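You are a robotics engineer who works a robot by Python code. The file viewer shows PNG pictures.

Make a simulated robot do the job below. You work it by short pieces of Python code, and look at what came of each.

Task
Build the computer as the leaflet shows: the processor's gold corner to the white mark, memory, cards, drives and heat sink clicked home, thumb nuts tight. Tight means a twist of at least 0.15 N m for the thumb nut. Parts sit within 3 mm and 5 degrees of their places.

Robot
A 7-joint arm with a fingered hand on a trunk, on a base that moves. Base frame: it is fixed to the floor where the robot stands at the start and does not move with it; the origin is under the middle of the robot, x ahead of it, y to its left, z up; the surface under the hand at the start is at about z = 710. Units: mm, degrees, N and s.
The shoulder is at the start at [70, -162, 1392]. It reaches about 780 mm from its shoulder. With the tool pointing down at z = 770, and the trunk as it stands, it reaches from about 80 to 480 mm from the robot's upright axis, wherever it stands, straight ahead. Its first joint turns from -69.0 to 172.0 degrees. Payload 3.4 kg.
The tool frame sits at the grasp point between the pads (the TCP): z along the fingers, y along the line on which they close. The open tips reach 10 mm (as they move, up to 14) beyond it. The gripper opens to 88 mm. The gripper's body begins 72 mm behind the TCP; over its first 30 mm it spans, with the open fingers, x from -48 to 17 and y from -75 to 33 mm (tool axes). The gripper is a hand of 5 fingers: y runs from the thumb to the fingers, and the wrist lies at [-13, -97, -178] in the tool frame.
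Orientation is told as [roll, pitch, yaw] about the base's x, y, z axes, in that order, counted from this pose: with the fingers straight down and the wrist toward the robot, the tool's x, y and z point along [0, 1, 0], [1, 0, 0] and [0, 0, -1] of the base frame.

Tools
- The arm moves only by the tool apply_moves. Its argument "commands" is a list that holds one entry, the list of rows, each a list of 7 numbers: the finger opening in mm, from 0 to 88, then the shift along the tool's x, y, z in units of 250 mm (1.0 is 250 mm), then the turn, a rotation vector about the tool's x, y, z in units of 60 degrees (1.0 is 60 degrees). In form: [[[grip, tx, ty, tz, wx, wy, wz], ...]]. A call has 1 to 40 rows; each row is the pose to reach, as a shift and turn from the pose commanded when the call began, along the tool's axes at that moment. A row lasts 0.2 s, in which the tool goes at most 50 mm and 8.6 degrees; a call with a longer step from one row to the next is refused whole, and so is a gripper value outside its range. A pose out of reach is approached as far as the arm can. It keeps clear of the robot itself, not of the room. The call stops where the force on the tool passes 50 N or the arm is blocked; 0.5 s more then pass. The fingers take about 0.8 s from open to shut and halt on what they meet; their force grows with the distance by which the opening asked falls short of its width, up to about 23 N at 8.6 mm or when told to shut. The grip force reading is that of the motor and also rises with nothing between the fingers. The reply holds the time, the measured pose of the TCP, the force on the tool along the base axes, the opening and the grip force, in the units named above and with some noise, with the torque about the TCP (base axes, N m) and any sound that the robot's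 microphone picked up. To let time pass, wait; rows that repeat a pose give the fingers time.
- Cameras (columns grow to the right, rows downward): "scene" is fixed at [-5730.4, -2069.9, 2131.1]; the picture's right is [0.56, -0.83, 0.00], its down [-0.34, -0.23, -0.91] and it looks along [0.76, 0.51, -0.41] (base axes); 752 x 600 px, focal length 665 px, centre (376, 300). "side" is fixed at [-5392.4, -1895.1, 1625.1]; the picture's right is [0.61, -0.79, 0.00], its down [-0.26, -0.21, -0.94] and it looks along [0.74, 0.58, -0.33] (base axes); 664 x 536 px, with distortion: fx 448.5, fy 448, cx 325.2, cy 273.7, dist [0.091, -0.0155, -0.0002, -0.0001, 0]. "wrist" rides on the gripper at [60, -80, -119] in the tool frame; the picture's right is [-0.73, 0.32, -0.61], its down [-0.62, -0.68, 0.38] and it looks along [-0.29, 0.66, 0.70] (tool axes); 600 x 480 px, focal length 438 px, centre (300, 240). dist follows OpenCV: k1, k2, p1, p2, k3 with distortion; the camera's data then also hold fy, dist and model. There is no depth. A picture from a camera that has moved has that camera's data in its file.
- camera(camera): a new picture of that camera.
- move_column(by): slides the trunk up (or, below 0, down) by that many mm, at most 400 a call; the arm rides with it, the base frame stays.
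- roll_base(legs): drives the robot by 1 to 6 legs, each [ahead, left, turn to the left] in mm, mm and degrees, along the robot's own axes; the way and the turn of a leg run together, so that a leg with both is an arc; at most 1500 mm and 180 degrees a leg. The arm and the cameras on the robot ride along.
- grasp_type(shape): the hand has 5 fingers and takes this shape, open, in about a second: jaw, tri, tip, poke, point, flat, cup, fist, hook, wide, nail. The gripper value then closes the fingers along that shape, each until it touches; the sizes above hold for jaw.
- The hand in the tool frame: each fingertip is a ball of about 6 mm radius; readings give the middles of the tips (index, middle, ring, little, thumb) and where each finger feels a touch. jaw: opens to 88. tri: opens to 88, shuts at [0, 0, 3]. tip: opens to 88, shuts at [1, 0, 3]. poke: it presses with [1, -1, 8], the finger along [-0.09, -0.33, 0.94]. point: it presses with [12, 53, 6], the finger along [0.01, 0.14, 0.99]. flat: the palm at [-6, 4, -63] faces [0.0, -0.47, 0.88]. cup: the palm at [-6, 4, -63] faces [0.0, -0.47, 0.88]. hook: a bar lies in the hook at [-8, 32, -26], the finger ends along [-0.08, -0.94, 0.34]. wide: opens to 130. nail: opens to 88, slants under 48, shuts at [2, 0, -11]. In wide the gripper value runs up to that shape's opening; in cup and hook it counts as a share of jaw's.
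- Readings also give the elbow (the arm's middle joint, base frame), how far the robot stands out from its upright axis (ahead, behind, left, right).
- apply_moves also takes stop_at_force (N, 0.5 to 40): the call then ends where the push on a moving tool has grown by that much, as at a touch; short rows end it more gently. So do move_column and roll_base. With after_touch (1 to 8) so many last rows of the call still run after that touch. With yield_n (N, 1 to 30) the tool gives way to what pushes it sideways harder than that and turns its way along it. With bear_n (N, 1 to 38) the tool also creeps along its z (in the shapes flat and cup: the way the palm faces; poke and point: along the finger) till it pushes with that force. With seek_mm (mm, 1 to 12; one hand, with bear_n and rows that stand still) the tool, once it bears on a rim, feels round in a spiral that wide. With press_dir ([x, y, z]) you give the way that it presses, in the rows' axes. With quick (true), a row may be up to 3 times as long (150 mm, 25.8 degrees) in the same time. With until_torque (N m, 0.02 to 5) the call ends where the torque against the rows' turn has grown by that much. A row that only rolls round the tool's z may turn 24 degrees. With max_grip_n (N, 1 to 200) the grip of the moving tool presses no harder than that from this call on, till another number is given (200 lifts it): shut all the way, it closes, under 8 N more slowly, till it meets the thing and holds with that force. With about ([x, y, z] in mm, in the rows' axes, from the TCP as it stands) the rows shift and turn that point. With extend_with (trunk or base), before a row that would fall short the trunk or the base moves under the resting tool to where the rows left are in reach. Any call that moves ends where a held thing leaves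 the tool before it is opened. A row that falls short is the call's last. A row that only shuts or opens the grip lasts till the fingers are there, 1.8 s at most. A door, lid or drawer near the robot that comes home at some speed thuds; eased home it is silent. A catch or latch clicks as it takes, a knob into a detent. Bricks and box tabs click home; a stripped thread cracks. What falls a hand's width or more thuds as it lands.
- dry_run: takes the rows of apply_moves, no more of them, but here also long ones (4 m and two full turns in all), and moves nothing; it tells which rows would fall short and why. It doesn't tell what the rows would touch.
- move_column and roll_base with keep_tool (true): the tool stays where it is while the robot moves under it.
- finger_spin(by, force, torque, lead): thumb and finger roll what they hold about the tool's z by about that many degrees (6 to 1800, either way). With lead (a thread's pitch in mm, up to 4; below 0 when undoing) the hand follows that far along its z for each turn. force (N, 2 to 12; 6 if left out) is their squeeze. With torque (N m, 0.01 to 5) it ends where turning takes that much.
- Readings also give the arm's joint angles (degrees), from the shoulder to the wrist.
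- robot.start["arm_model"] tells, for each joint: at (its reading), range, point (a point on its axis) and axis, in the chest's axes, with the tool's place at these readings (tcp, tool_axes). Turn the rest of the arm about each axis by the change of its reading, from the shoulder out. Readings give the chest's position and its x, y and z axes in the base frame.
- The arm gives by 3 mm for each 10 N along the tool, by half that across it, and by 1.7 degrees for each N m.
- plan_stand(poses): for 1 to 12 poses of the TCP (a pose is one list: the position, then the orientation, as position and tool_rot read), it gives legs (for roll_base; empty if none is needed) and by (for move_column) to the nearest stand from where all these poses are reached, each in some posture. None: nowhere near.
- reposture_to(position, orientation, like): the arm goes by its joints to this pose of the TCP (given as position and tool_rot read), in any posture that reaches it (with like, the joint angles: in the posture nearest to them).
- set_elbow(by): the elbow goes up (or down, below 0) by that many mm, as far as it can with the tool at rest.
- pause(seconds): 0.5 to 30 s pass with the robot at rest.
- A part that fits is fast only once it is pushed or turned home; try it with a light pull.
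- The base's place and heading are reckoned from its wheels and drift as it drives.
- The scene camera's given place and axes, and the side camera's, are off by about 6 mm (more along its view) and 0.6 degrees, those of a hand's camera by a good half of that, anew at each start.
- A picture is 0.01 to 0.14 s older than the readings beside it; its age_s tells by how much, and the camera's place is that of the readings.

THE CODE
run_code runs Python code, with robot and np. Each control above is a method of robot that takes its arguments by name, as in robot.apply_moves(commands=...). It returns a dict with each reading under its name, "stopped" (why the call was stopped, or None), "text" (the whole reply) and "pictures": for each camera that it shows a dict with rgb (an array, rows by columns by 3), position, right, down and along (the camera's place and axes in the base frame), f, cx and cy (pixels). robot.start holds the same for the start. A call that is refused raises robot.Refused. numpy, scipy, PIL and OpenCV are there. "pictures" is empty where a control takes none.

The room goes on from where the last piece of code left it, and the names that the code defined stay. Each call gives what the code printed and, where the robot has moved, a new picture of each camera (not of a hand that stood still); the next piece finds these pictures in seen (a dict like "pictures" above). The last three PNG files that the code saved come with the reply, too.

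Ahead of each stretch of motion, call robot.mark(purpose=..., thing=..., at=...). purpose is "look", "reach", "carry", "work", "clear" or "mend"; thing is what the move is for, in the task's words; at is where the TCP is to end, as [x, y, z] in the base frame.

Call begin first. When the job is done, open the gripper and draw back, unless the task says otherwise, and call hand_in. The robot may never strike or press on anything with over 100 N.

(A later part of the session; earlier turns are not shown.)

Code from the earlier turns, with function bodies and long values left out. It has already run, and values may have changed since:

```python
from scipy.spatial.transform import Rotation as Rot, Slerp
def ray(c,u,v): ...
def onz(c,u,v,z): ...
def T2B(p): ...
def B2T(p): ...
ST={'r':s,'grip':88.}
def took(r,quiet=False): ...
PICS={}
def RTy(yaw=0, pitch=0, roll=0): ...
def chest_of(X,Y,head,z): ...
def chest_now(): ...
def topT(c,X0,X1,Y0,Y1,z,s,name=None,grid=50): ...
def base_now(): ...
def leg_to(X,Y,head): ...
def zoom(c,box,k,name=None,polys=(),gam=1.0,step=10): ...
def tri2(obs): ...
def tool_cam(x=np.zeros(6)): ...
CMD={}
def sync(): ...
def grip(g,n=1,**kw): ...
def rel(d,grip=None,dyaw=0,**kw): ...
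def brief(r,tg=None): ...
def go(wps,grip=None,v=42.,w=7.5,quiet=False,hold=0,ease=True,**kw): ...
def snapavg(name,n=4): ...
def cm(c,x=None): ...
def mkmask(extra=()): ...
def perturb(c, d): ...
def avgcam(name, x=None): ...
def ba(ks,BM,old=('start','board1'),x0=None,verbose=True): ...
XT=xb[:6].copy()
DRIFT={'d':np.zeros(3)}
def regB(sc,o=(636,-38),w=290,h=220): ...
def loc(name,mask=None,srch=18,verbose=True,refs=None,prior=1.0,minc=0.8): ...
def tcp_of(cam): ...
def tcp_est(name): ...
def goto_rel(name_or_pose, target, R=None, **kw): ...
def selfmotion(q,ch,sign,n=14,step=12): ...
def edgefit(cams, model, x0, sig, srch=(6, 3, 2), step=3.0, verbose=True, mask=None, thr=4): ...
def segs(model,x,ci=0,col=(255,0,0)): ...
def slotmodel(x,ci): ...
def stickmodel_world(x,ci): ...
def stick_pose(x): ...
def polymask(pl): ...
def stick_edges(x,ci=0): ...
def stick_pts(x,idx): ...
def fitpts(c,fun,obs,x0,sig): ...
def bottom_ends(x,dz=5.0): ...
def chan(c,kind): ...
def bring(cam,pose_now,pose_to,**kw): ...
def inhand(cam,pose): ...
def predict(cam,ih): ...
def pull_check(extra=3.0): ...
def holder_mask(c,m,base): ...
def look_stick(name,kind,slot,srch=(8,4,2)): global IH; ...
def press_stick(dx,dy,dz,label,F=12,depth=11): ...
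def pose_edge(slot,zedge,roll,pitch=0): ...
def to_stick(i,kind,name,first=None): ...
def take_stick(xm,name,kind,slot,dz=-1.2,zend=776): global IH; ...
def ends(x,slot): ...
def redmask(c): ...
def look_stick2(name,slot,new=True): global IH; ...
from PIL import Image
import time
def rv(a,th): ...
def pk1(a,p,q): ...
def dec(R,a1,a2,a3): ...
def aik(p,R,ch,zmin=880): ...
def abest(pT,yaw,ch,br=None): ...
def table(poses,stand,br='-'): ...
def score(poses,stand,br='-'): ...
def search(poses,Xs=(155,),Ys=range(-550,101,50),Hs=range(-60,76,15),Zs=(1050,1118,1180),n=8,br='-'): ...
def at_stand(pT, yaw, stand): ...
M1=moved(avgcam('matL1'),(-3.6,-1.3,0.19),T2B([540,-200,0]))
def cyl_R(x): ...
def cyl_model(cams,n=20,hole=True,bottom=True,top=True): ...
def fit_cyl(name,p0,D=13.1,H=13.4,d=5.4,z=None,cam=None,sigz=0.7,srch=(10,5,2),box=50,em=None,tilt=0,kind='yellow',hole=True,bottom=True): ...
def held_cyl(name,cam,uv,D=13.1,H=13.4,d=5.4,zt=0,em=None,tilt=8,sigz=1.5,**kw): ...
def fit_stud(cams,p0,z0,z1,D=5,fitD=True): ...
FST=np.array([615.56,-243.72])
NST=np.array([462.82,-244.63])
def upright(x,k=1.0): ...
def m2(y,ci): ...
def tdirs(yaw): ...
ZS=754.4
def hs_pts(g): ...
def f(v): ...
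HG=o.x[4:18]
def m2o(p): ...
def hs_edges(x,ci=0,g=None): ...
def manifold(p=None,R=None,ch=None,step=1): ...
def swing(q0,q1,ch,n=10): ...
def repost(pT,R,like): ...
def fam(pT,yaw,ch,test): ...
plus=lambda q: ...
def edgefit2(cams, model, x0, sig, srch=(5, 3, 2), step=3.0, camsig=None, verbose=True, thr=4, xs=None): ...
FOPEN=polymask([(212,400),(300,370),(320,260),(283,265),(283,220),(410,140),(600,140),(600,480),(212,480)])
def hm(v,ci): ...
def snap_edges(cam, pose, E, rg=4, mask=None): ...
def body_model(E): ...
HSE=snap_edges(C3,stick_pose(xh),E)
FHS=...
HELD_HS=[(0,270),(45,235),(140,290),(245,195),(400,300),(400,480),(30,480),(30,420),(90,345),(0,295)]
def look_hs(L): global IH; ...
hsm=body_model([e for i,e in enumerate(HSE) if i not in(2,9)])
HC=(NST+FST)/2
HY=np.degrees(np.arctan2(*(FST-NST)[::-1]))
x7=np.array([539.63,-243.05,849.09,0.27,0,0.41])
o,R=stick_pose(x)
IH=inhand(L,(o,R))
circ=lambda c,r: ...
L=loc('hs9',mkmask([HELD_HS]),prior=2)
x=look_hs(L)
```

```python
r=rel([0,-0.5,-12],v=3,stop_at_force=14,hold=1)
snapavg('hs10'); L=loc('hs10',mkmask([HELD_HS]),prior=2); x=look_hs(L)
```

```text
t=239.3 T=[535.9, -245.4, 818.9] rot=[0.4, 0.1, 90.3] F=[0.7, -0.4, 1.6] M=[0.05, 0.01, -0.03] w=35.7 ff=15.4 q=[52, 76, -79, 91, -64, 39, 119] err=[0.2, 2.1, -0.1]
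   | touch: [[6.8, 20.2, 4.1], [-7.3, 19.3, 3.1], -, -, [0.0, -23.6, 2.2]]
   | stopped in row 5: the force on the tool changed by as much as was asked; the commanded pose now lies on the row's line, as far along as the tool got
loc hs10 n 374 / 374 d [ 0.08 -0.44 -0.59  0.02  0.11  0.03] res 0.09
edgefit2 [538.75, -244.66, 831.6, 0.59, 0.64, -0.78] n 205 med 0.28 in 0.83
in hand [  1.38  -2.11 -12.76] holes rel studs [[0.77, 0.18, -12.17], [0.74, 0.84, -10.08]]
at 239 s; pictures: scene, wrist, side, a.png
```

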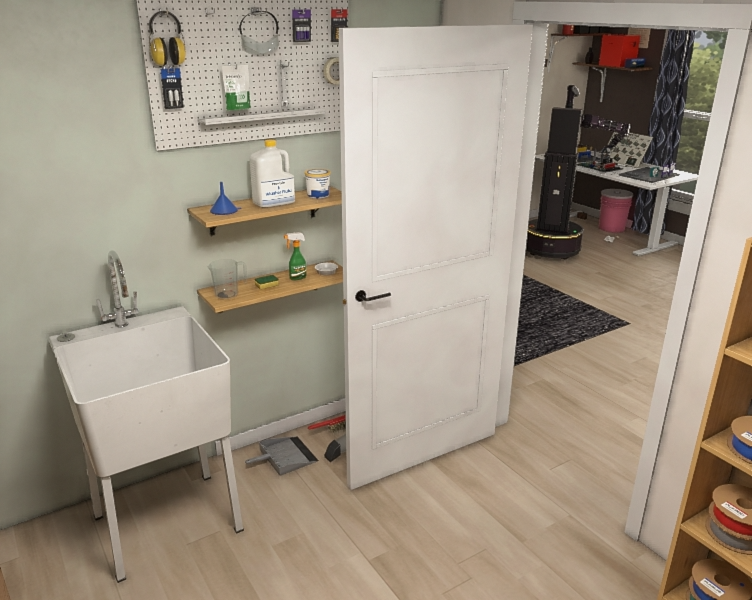

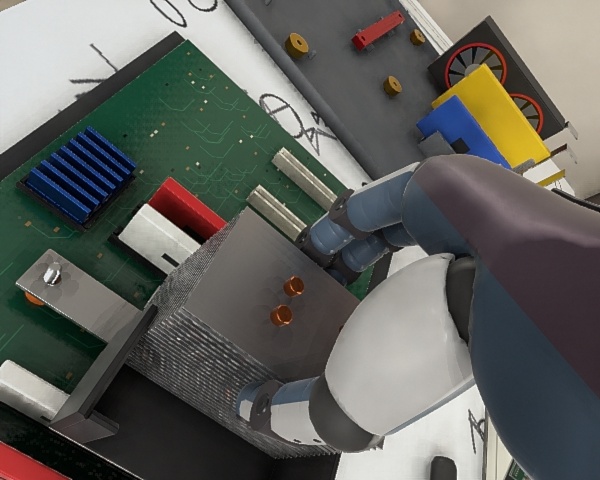

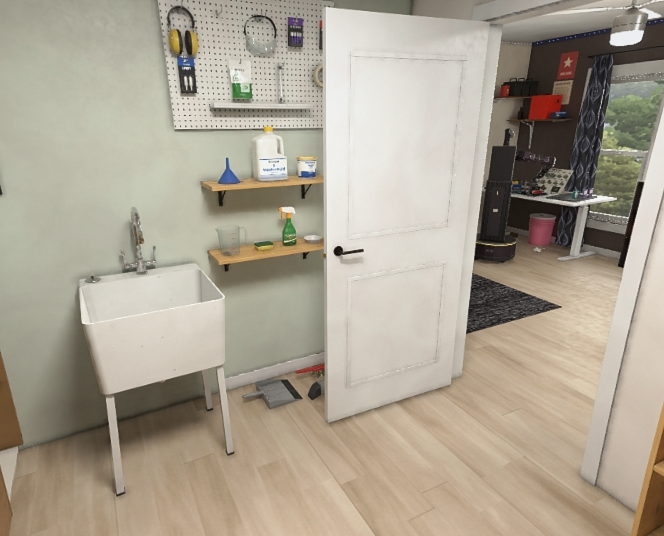

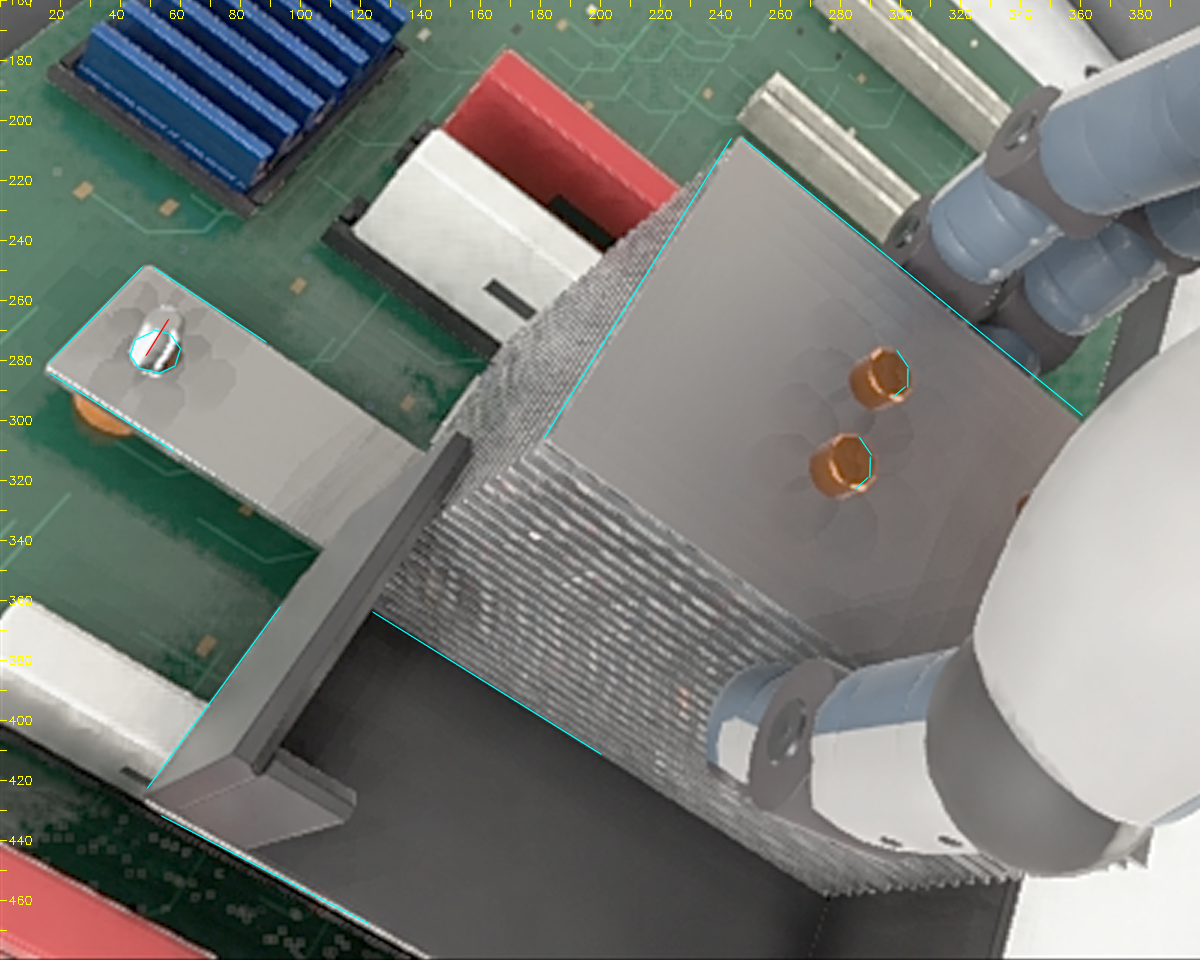

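```python
robot.mark(purpose='clear',thing='heat sink',at=(CMD['p']+[0,0,45]).tolist())
grip(60)
snapavg('hs11'); L=loc('hs11',mkmask([HELD_HS]),prior=2); L['emask']=FOPEN
hsm2=body_model([e for i,e in enumerate(HSE) if i not in(1,2,9)])
XH=edgefit2([L],hsm2,[*HC,830.8,HY,0,0],[1,1,1,0.5,0.5,0.5],srch=(4,3,2)); zoom(L,(0,160,400,480),3,'a.png',gam=0.6,polys=segs(hsm2,XH,col=(0,255,255)))
Lh6=PICS['hs6']['loc']; Lh7=PICS['hs7']['loc']; Lh10=L
for uv in((267,75),(361,107),(389,58)): print(B2T(onz(Lh6,*uv,722.4)).round(1))
ch=chest_now()
for k,(p,ys) in {'N1':([477,78,720],[0,30,60,90,120]),'N2':([586,168,720],[0,30,60,90,120]),'far':([612,-247,740],[70,90,110]),'near':([459,-248,740],[-70,-90,-110])}.items():
    for y in ys: print(k,y,fam(p,y,ch,lambda q:q[5]>0),fam(p,y,ch,lambda q:q[5]<0))
```

```text
t=241.0 T=[535.8, -245.5, 818.8] rot=[0.5, 0.0, 90.4] F=[-0.4, 0.2, -0.9] M=[0.01, 0.0, 0.01] w=61.3 ff=0.1 q=[52, 76, -79, 91, -64, 39, 119]
   | mean force: [0.08, -0.22, -0.28]
loc hs11 n 369 / 369 d [-0.01 -0.16 -0.53 -0.06  0.08 -0.01] res 0.1
edgefit2 [539.47, -244.19, 830.17, 0.48, 0.26, -0.15] n 163 med 0.23 in 0.96
[477.1  79.6 722.4]
[587.5 174.3 722.4]
[595.1 340.5 722.4]
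N1 0 [71, 3, -124, 57, -131, 63, -61, 18, 1061] [71, 3, -124, 57, 49, -63, 119, 18, 1061]
N1 30 [73, 12, -124, 68, -144, 47, -76, 20, 1069] [67, 15, -112, 68, 32, -51, 96, 30, 1047]
N1 60 [66, 21, -108, 67, -141, 29, -121, 23, 1045] [59, 22, -96, 67, 39, -34, 48, 45, 1022]
N1 90 [41, 13, -44, 54, -122, 51, 141, 30, 959] [57, 21, -87, 54, 89, -31, -30, 44, 1015]
N1 120 None None
N2 0 None None
N2 30 None None
N2 60 None None
N2 90 None None
N2 120 None None
far 70 [54, 62, -91, 63, -46, 27, 112, 54, 1075] [42, 61, -70, 63, 117, -33, -60, 47, 1054]
far 90 [61, 55, -104, 47, -26, 46, 82, 35, 1074] [50, 55, -77, 47, 132, -50, -90, 31, 1052]
far 110 None None
near -70 [83, 39, -139, 102, -112, 77, 2, 4, 1124] None
near -90 [84, 37, -140, 94, -96, 74, 8, 7, 1129] [87, -20, 147, 94, -158, -25, 116, 0, 1139]
near -110 [82, 39, -135, 87, -84, 75, 13, 6, 1121] [82, 39, -135, 87, 96, -75, -167, 5, 1121]
at 241 s; pictures: scene, wrist, side, a.png
```

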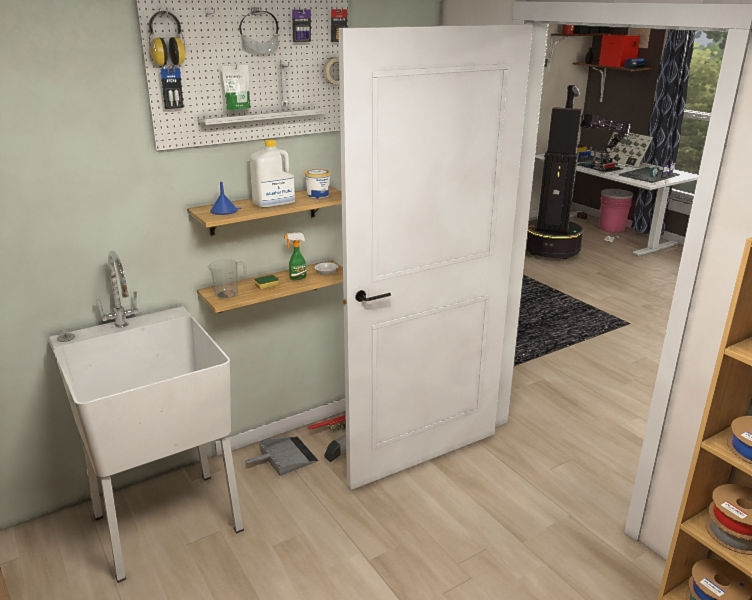

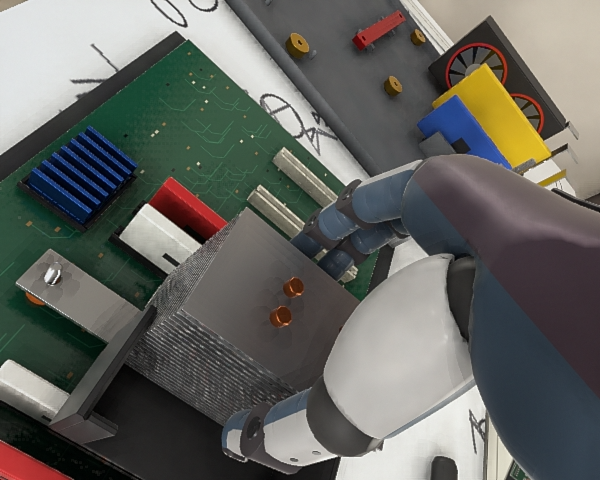

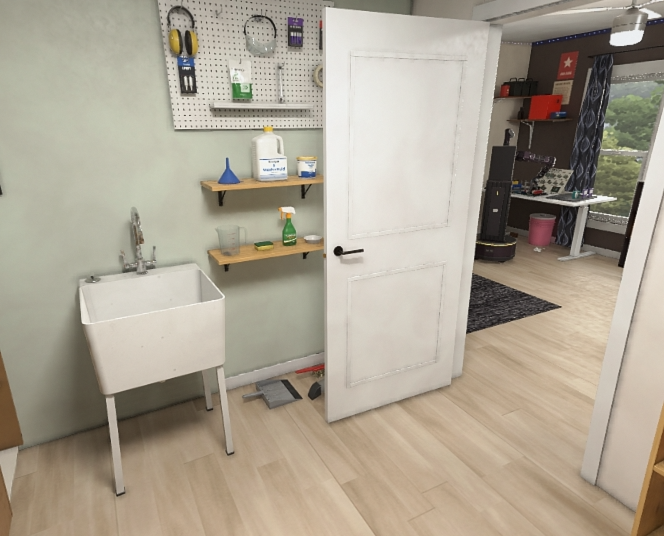

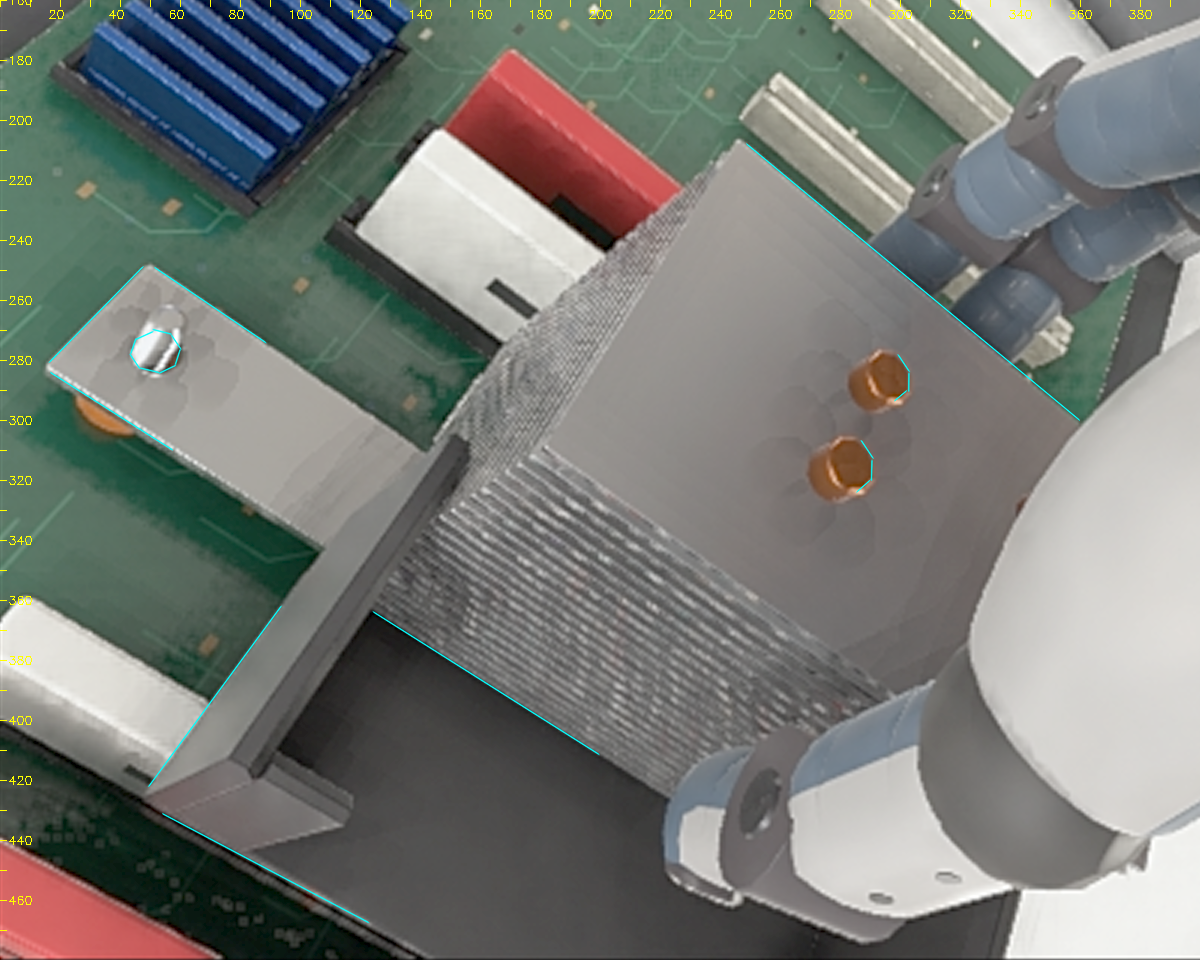

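```python
a=zoom(Lh6,(205,15,315,135),6,gam=0.6); b=zoom(Lh10,(240,0,350,120),6,gam=0.6)
Image.fromarray(np.hstack([a,b])).save('a.png')
a=topT(Lh6,380,640,-10,200,714.4,3,grid=20); b=topT(M1,380,640,-10,200,714.4,3,grid=20)
Image.fromarray(np.hstack([a,b])).save('b.png')
```

```text
at 241 s; pictures: a.png, b.png
```

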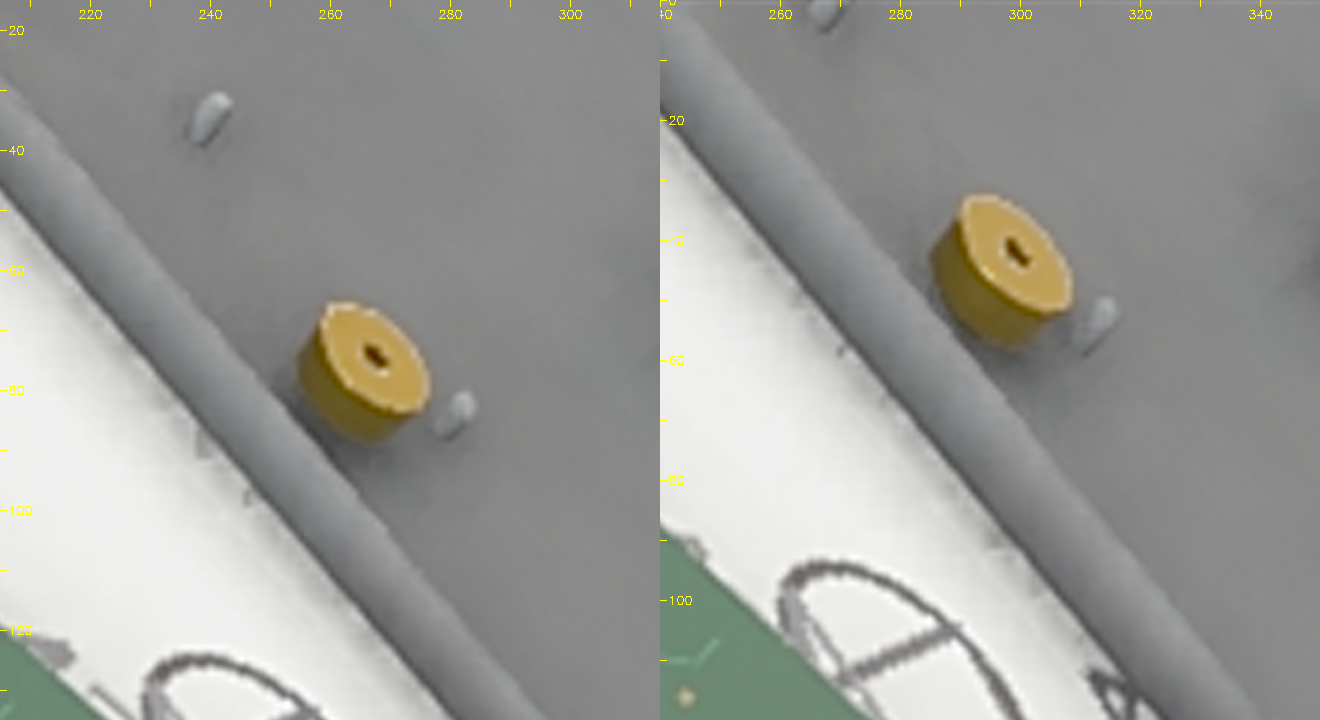

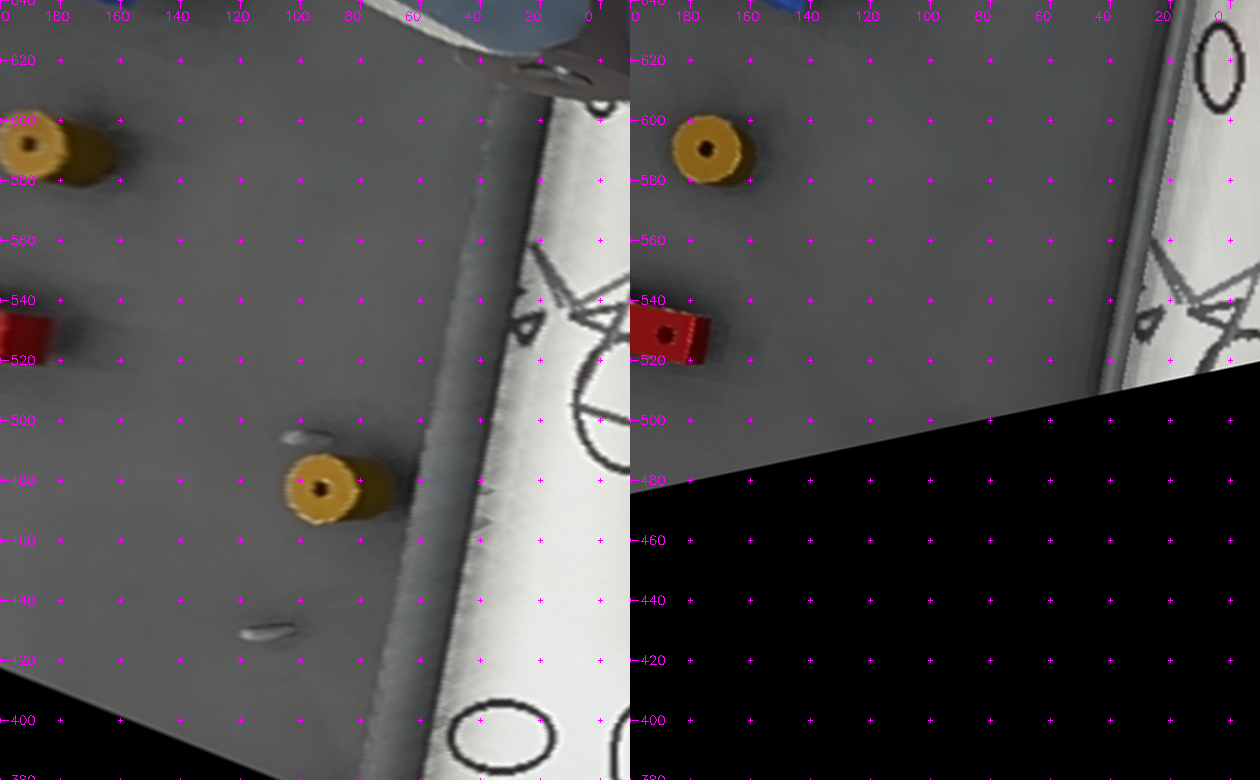

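```python
def dryseq(seq,n=None):
    cz=ST['r']['chest position'][2]; rows=[]
    for st,pT,yaw in seq:
        p,yw=at_stand(pT,yaw,st[:3]); p[2]+=0 if len(st)<4 else cz-st[3]
        rows.append([30.]+[float(v) for v in CMD['R'].T@(T2B(p)-CMD['p'])/250]+[float(v) for v in np.degrees(Rot.from_matrix(CMD['R'].T@RTy(yw)).as_rotvec())/60])
    r=robot.dry_run(commands=[rows]); print(r['text'].split('fingertips')[0].strip()); return r
def track(seq,q0,verbose=True,n=6):
    # best continuous path on the self-motion manifold (max-min margin)
    pts=[]
    for (s0,p0,y0),(s1,p1,y1) in zip(seq[:-1],seq[1:]):
        c0=chest_of(*s0);c1=chest_of(*s1);a=c0[1].T@(T2B(p0)-c0[0]);b=c1[1].T@(T2B(p1)-c1[0]);ya=y0-s0[2];yb=y1-s1[2]
        k=max(1,int(max(np.linalg.norm(b-a)/25,abs(yb-ya)/6)))
        for t in np.arange(1,k+1)/k: pts.append((c1[0]+c1[1]@(a+(b-a)*t),ya+(yb-ya)*t+s1[2],c1,t==1))
    q=np.array(q0,float); out=[]
    for p,y,c,key in pts:
        o=aik(p,RTy(y),c)
        if not len(o): print('unreachable'); return out
        d=np.linalg.norm(o[:,:7]-q,axis=1); cost=d+np.clip(25-o[:,7],0,None)*0.8; i=cost.argmin()
        if d[i]>45: print('jump',q.round(),o[i].round())
        q=o[i,:7]
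        if key: out.append(o[i].round().astype(int).tolist())
    if verbose: print(*out,sep='\n')
    return out
now=(*base_now(),1178)
def seqA(S1): return [(now,[536,-245,870],90),(S1,[477,78,800],135),(S1,[477,78,716],135),(S1,[477,78,800],135),(S1,[440,-100,850],200),(S1,[459,-248,850],278),(S1,[459,-248,737],278),(S1,[459,-248,737],245)]
for S1 in((-10,-230,65,1178),(0,-200,75,1178),(30,-180,90,1178),(-10,-230,85,1230)):
    print(S1); track(seqA(S1),ST['r']['joint angles']); dryseq(seqA(S1))
```

```text
(-10, -230, 65, 1178)
jump [ 101.   76. -135.   97.  -62.   81.   42.] [ -57.  127.   -2.   99.  -38.   59.   20.    9. 1256.]
jump [ -61.  116.   -7.  117. -104.   58.   15.] [  80.   83. -135.  113. -114.   78.    8.    3. 1149.]
[58, 60, -82, 68, -57, 54, 98, 27, 1088]
[48, 48, -77, 48, -54, 54, 83, 27, 1034]
[58, 60, -82, 68, -57, 54, 98, 27, 1088]
[85, 77, -116, 95, -61, 80, 52, 1, 1159]
[-41, 121, -22, 125, -99, 58, 11, 19, 1273]
[74, 78, -135, 108, -113, 72, 10, 9, 1136]
[79, 77, -140, 96, -86, 66, 16, 7, 1142]
would fall short: row 6, 7 (row 6: joint 3, 6 at its end (1 is at the shoulder); short by 105.0 mm and 54.0 degrees; another posture of the arm reaches the last pose; with extend_with the robot looks for a place from which the rows are in reach)
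(0, -200, 75, 1178)
jump [ -20.   97.  -54.  117. -117.   59.   16.] [ -60.   94.  -15.  112. -118.   59.   16.    6. 1162.]
[25, 77, -52, 81, -56, 49, 97, 32, 1103]
[24, 65, -55, 65, -54, 48, 85, 33, 1047]
[25, 77, -52, 81, -56, 49, 97, 32, 1103]
[-24, 108, -30, 103, -42, 60, 34, 21, 1242]
[-10, 114, -64, 129, -110, 55, 13, 15, 1280]
[-60, 94, -15, 112, -118, 59, 16, 6, 1162]
[-50, 94, -24, 100, -85, 52, 14, 16, 1166]
every row is in reach
(30, -180, 90, 1178)
jump [ 44.  87. -72.  99. -59.  38. 116.] [ -23.   92.  -12.   99.  -50.   34.  107.   43. 1172.]
jump [-10.  95. -55.  89.   8.  31.  46.] [ -51.   88.  -10.   84.   -3.   31.   52.   15. 1148.]
[0, 100, -64, 94, 8, 31, 48, 47, 1207]
[-33, 78, -20, 79, -23, 33, 65, 33, 1105]
[-30, 105, -43, 94, 29, 34, 31, 36, 1221]
[2, 114, -80, 111, -27, 45, 14, 33, 1281]
[17, 117, -111, 132, -126, 43, 24, 12, 1286]
[31, 93, -128, 114, -131, 39, 36, 19, 1166]
[36, 96, -132, 104, -80, 29, 13, 15, 1176]
every row is in reach
(-10, -230, 85, 1230)
jump [  29.   95. -108.  109. -113.   52.   15.] [ -65.   88.  -15.  104. -114.   52.   14.    1. 1199.]
[4, 73, -35, 67, -47, 49, 84, 32, 1129]
[13, 56, -35, 40, -55, 57, 72, 24, 1054]
[4, 73, -35, 67, -47, 49, 84, 32, 1129]
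[-30, 102, -37, 92, -32, 55, 23, 26, 1262]
[14, 105, -92, 119, -111, 53, 13, 25, 1282]
[-50, 78, -22, 98, -118, 60, 8, 16, 1161]
[-48, 78, -21, 86, -87, 57, 8, 18, 1161]
every row is in reach
at 241 s; pictures: scene, wrist, side
```

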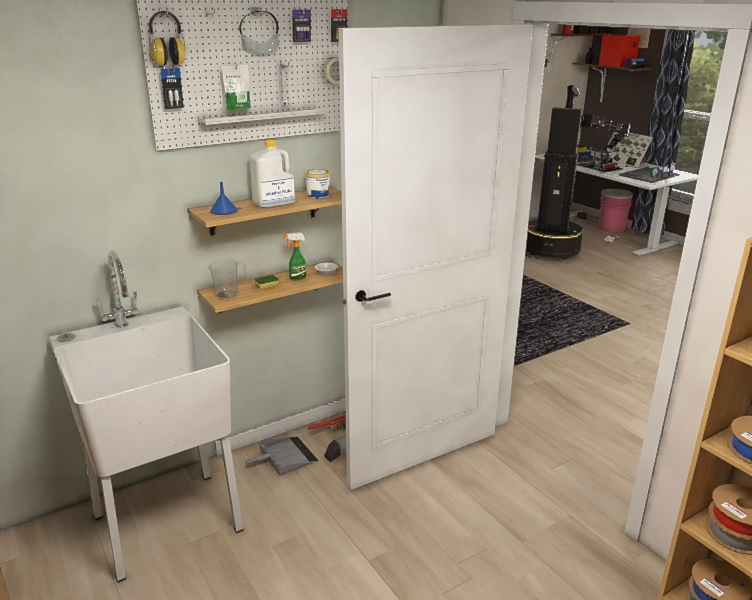

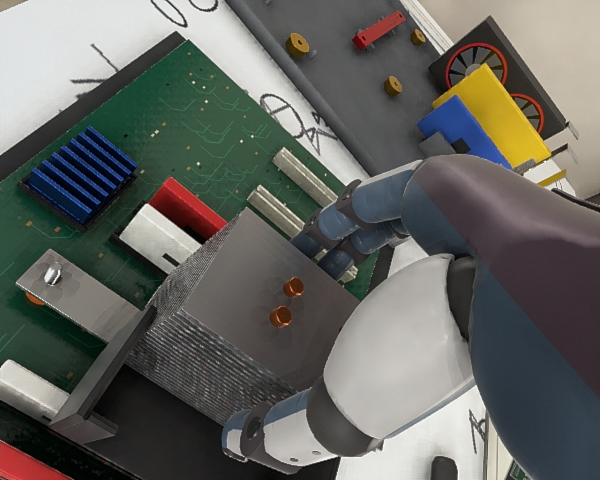

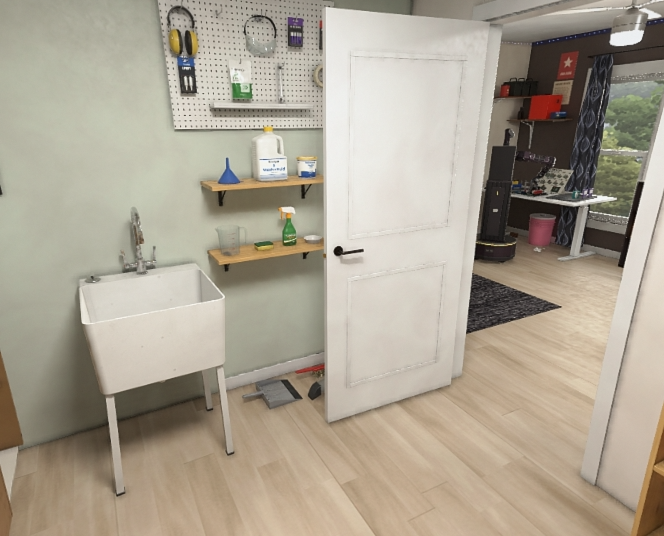

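```python
def qual(o): return np.minimum.reduce([o[:,7],(90-o[:,1])*1.3,np.abs(o[:,5])*1.2,(o[:,3]-25)*1.0])
def famq(pT,yaw,ch,sel):
    o=aik(T2B(pT),RTy(yaw),ch)
    if len(o): o=o[sel(o)]
    if not len(o): return -1,None
    q=qual(o); return q.max(),o[q.argmax()].round().astype(int).tolist()
selp=lambda o:(o[:,5]>0)&(o[:,2]<0)&(o[:,6]>-80)
selm=lambda o:(o[:,5]<0)&(o[:,2]<0)
def search2(poses,sel,Xs,Ys,Hs,Zs,n=5):
    out=[]
    for X in Xs:
        for Y in Ys:
            for H in Hs:
                for Z in Zs:
                    ch=chest_of(X,Y,H,Z); s=99;qs=[]
                    for p,y in poses:
                        v,q=famq(p,y,ch,sel); s=min(s,v);qs.append(q)
                        if s<10: break
                    if s>=10: out.append((round(s),(X,Y,H,Z),qs))
    out.sort(key=lambda a:-a[0])
    for a in out[:n]: print(a)
    return out
PN=[([459,-248,737],280),([459,-248,737],245),([459,-248,820],280),([477,78,716],135)]
t0=time.time(); o=search2(PN,selp,(-40,10,60,110,150),range(-300,51,50),(60,75,90,105),(1230,1280,1330)); print(time.time()-t0)
PF=[([616,-244,737],112),([616,-244,737],68),([616,-244,870],105),([587,174,716],90)]
o=search2(PF,selm,(100,150),range(-300,51,50),(15,30,45,60,75),(1180,1230,1280)); o=search2(PF,selp,(100,150),range(-300,51,50),(15,30,45,60,75),(1180,1230,1280))
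```

```text
(26, (150, -250, 90, 1330), [[15, 57, -107, 94, -127, 50, 49, 31, 1144], [14, 62, -105, 88, -95, 31, 44, 42, 1164], [30, 68, -121, 116, -132, 55, 59, 26, 1204], [22, 50, -84, 52, 0, 24, 47, 50, 1129]])
(26, (150, -250, 105, 1330), [[-4, 59, -94, 92, -130, 40, 56, 34, 1147], [-26, 60, -64, 84, -94, 29, 36, 40, 1169], [-40, 68, -52, 114, -138, 55, 52, 26, 1215], [-1, 57, -66, 53, 19, 27, 32, 51, 1140]])
(23, (110, -150, 75, 1330), [[18, 59, -114, 91, -135, 50, 42, 29, 1154], [12, 63, -103, 84, -101, 36, 33, 44, 1171], [25, 72, -118, 113, -140, 58, 46, 23, 1219], [23, 50, -86, 55, -15, 27, 50, 53, 1129]])
(22, (110, -200, 90, 1330), [[9, 60, -108, 90, -131, 42, 48, 33, 1155], [-25, 61, -57, 82, -101, 42, 28, 39, 1172], [24, 72, -125, 112, -139, 46, 59, 22, 1219], [13, 54, -77, 50, 1, 30, 41, 48, 1133]])
(22, (150, -200, 90, 1330), [[11, 57, -110, 94, -135, 46, 56, 29, 1140], [-23, 60, -61, 88, -109, 42, 39, 39, 1163], [-2, 71, -93, 116, -142, 58, 57, 22, 1202], [-9, 45, -29, 61, -62, 30, 78, 51, 1101]])
7.3837220668792725
(22, (150, -50, 15, 1180), [[59, 59, -100, 69, 134, -57, -114, 24, 1083], [6, 60, -30, 88, 93, -44, -59, 37, 1020], [91, 73, -119, 91, 133, -57, -94, 24, 1170], [53, 9, -88, 62, 76, -36, -28, 32, 996]])
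(21, (150, -100, 15, 1180), [[60, 56, -100, 73, 129, -52, -105, 29, 1078], [16, 60, -44, 93, 85, -39, -46, 42, 1022], [86, 69, -112, 96, 128, -53, -84, 28, 1162], [55, -2, -90, 47, 84, -34, -34, 21, 1005]])
(21, (150, -50, 15, 1230), [[50, 52, -94, 55, 135, -58, -121, 23, 1093], [13, 57, -43, 77, 101, -38, -69, 43, 1057], [82, 69, -118, 86, 136, -52, -101, 28, 1199], [55, 2, -105, 46, 105, -24, -47, 25, 1048]])
(19, (150, -50, 30, 1280), [[26, 57, -75, 44, 143, -58, -134, 21, 1114], [-13, 53, -16, 67, 113, -36, -88, 45, 1089], [-16, 73, -11, 83, 117, -61, -100, 20, 1179], [45, 16, -90, 47, 99, -20, -51, 39, 1065]])
(19, (150, 0, 15, 1180), [[63, 61, -110, 61, 144, -60, -125, 20, 1094], [3, 63, -26, 82, 103, -47, -71, 34, 1032], [96, 76, -126, 85, 137, -62, -103, 19, 1175], [51, 19, -86, 73, 74, -37, -27, 42, 993]])
(22, (150, -50, 15, 1180), [[70, 57, -120, 69, -33, 52, 59, 27, 1104], [6, 60, -30, 88, -87, 44, 121, 37, 1020], [91, 73, -119, 91, -47, 57, 86, 24, 1170], [39, 5, -60, 62, -122, 51, 142, 28, 950]])
(21, (150, -100, 15, 1180), [[65, 55, -109, 73, -44, 50, 71, 31, 1090], [16, 60, -44, 93, -95, 39, 134, 38, 1022], [86, 69, -112, 96, -52, 53, 96, 28, 1162], [55, -2, -90, 47, -96, 34, 146, 21, 1005]])
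(21, (150, -50, 15, 1230), [[62, 50, -120, 55, -25, 53, 50, 27, 1116], [13, 57, -43, 77, -79, 38, 111, 43, 1057], [82, 69, -118, 86, -44, 52, 79, 29, 1199], [55, 2, -105, 46, -75, 24, 133, 25, 1048]])
(21, (150, 0, 15, 1230), [[62, 50, -126, 46, -15, 60, 40, 21, 1113], [11, 60, -40, 70, -68, 42, 98, 39, 1066], [83, 72, -121, 79, -39, 58, 70, 23, 1203], [44, 13, -80, 59, -103, 35, 138, 34, 1013]])
(19, (150, -50, 30, 1280), [[34, 58, -93, 44, -23, 56, 41, 25, 1124], [-13, 53, -16, 67, -67, 36, 92, 45, 1089], [-16, 73, -11, 83, -63, 61, 80, 20, 1179], [45, 16, -90, 47, -81, 20, 129, 39, 1065]])
at 241 s; pictures: none, as the robot has not moved
```

```python
S1=(132,-232,92,1326)
seq=[(S1,[477,78,800],135),(S1,[477,78,716],135),(S1,[477,78,800],135),(S1,[440,-100,820],200),(S1,[440,-230,820],270),(S1,[459,-248,800],278),(S1,[459,-248,737],285),(S1,[459,-248,737],245)]
track([(now,[536,-245,819],90)]+seq,ST['r']['joint angles']); r=dryseq(seq)
if 'every row' in r['text']:
    robot.mark(purpose='clear',thing='heat sink',at=(CMD['p']+[0,0,150]).tolist())
    r=robot.move_column(by=150); took(r,True); brief(r)
    robot.mark(purpose='reach',thing='thumb nut',at=T2B([477,78,716]).tolist())
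    r=robot.grasp_type(shape='nail'); took(r,True); ST['grip']=88.
    leg=leg_to(*S1[:3]); print(leg)
    r=robot.roll_base(legs=[leg]); took(r,True); brief(r); sync(); print(base_now())
    snapavg('n1a');
```

```text
[0, 69, -54, 81, -34, 17, 77, 63, 1194]
[8, 52, -62, 53, -19, 27, 56, 51, 1123]
[0, 69, -54, 81, -34, 17, 77, 63, 1194]
[-33, 71, -27, 99, -75, 45, 56, 33, 1218]
[-44, 63, -30, 115, -131, 72, 39, 9, 1198]
[-40, 63, -39, 110, -136, 68, 35, 13, 1194]
[-28, 54, -50, 94, -141, 66, 27, 15, 1143]
[-32, 58, -42, 86, -108, 50, 32, 31, 1161]
every row is in reach
t=243.5 T=[536.6, -245.7, 967.1] rot=[0.5, 0.0, 90.4] F=[0.3, -0.1, -0.5] M=[-0.01, 0.03, 0.0] w=61.2 ff=0.1 q=[51, 76, -78, 91, -64, 39, 118]
[60.530257166512726, -132.35981132496286, 55.6309257800652]
t=247.5 T=[446.5, 211.1, 969.0] rot=[0.5, -0.1, 146.7] F=[0.4, -0.8, 0.6] M=[0.01, 0.01, -0.01] w=77.9 ff=0.0 q=[51, 76, -78, 91, -64, 39, 119]
(np.float64(130.81198060874146), np.float64(-228.72482534525685), np.float64(92.5690742199348))
at 250 s; pictures: scene, wrist, side
```

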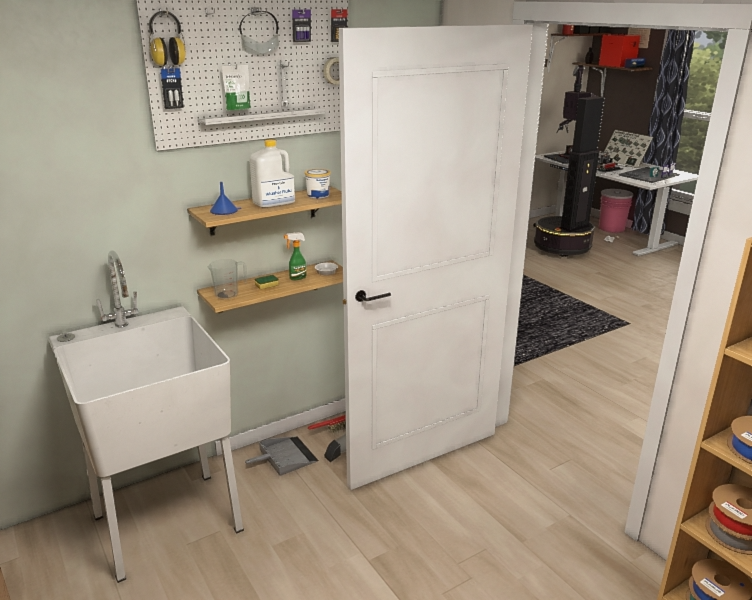

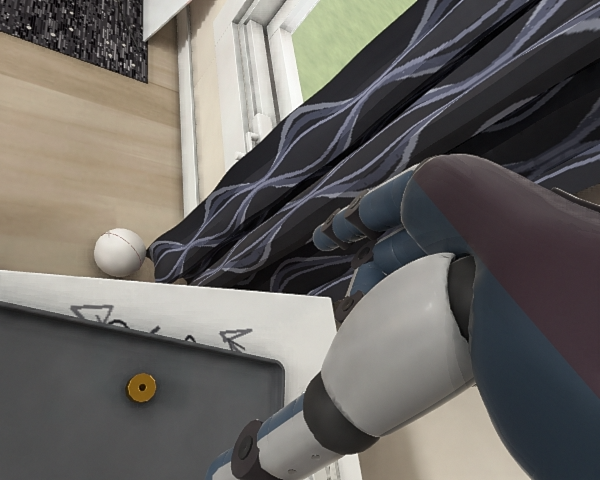

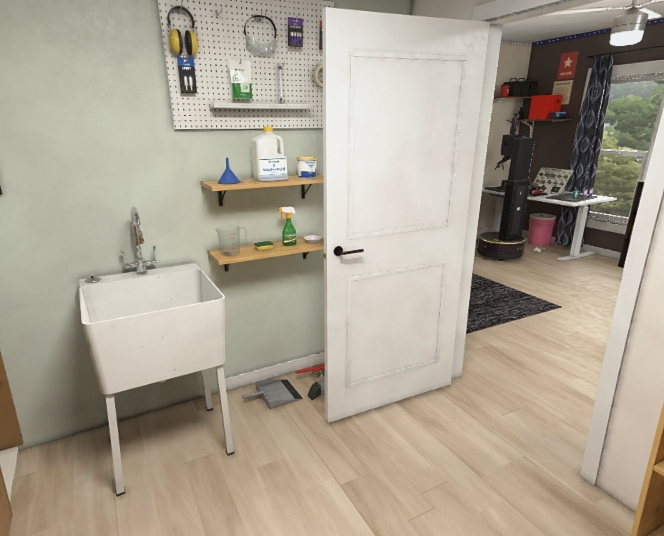

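```python
C=avgcam('n1a'); p3=B2T(onz(C,142.3,387,722.4)); print(p3); DRIFT['d']=(435-p3[0],249.5-p3[1],0); print(DRIFT)
N1=m2o([477.1,79.8])
go([(T2B([*(N1+[-3,15]),830]),RTy(136),36),(T2B([*N1,790]),RTy(135),33),(T2B([*N1,752]),RTy(135),33)],v=40,hold=2)
snapavg('n1b'); C=avgcam('n1b'); print(ST['r']['fingertips'])
zoom(C,(160,260,340,420),6,'a.png',gam=0.7,polys=[(circ([*N1,722.4],11.2),(255,0,0))])
```

```text
[430.43074416 246.99322175 722.4       ]
{'d': (np.float64(4.569255837931848), np.float64(2.5067782450286415), 0)}
t=254.8 T=[475.3, 75.6, 749.9] rot=[0.1, 0.3, 134.9] F=[0.3, 0.3, -0.7] M=[0.01, 0.01, 0.02] w=32.8 ff=0.1 q=[3, 60, -58, 69, -26, 20, 65] err=[2.8, -1.6, -2.1]
   | mean force: [-0.3, 0.1, -0.06]
[[0.7, 23.1, -10.1], [-6.7, -3.2, -40.4], [-21.1, -5.9, -45.6], [-29.4, -7.2, -52.5], [0.7, -23.2, -10.6]]
at 255 s; pictures: scene, wrist, side, a.png
```

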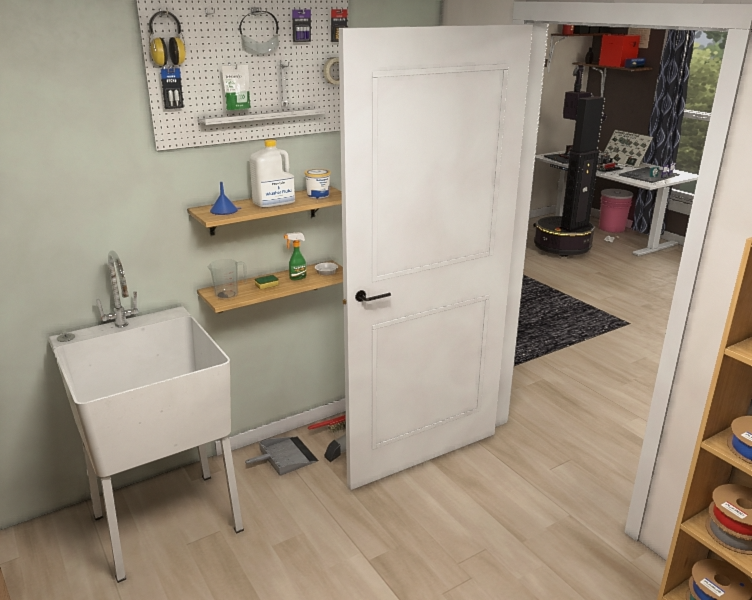

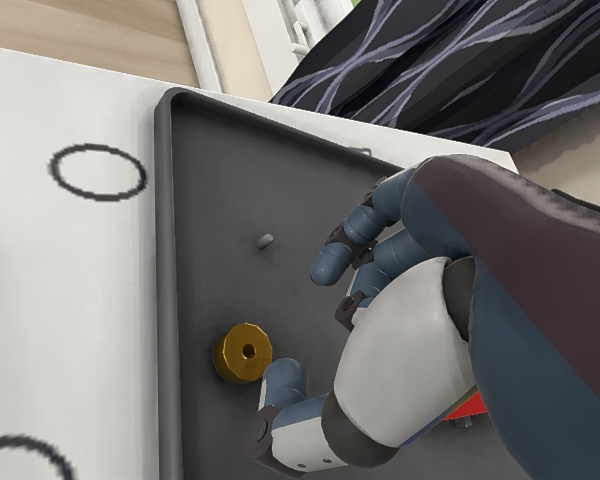

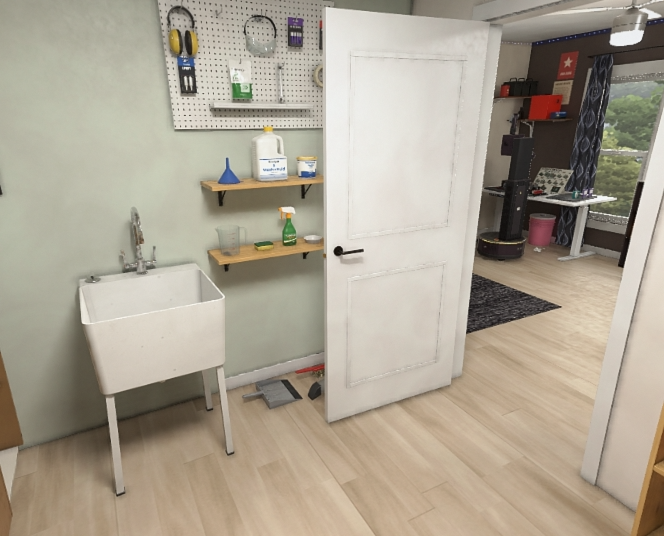

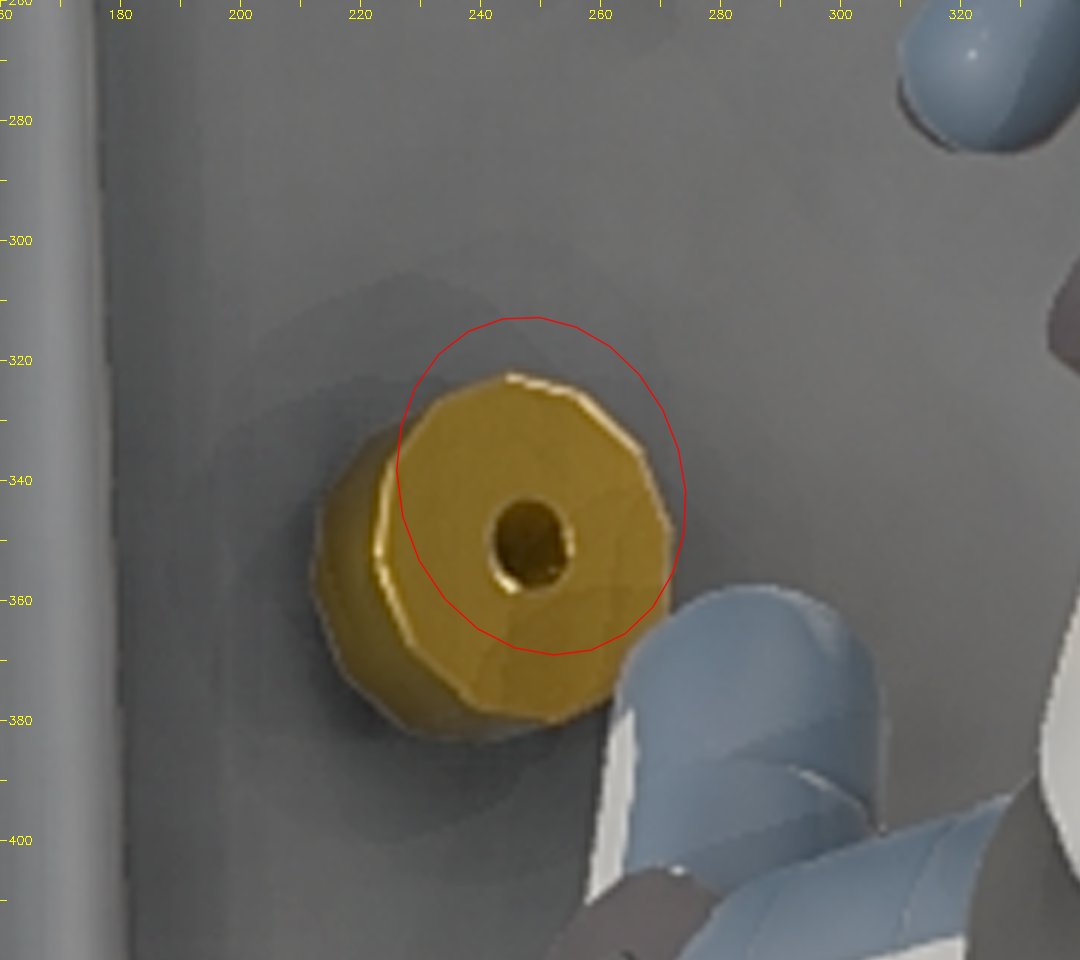

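```python
C['emask']=polymask([(258,385),(268,358),(290,352),(330,360),(330,480),(240,480)])
m=cyl_model([C],n=24)
def m2(y,ci): return m([y[0],y[1],y[5],0,0,y[2],y[3],y[4]],ci)
p=B2T(onz(C,248,350.3,723))
yN=edgefit2([C],m2,[p[0],p[1],22.4,8.5,5.2,723],[3,3,1,2,1,0.3],srch=(4,2,1.5))
tc=tool_cam(XT)
def onx(u,v,x): d=ray(tc,u,v); return (tc['position']+d*(x-tc['position'][0])/d[0]).round(1)
zoom(C,(230,150,480,480),3,'a.png',gam=0.5); zoom(PICS['sb1'],(230,150,480,480),3,'b.png',gam=0.5)
for nm,uv,x in(('nail thumb DIP',(262,426),8),('nail thumb low',(250,452),8),('nail idx DIP',(337,233),7),('tri thumb DIP',(269,390),8),('tri idx DIP',(297,248),14),('tri idx PIP',(338,210),15)): print(nm,onx(*uv,x))
print('rim',[B2T(onz(C,*uv,z)).round(1) for uv in((177,300),(178,400)) for z in(718,722)],[B2T(onz(C,*uv,714.4)).round(1) for uv in((194,300),(197,400))])
```

```text
edgefit2 [476.29, 74.45, 22.35, 8.46, 5.58, 723.0] n 95 med 0.27 in 0.96
nail thumb DIP [  8.  -40.6 -17.9]
nail thumb low [  8.  -47.3 -17. ]
nail idx DIP [  7.   35.4 -16. ]
tri thumb DIP [  8.  -29.8 -14.1]
tri idx DIP [14.  27.7 -3.7]
tri idx PIP [ 15.   34.6 -25.2]
rim [array([450.9,  52.6, 718. ]), array([451.8,  50.6, 722. ]), array([486.1,  44.7, 718. ]), array([486.1,  42.9, 722. ])] [array([451.1,  61.4, 714.4]), array([488.1,  53.3, 714.4])]
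at 255 s; pictures: a.png, b.png
```

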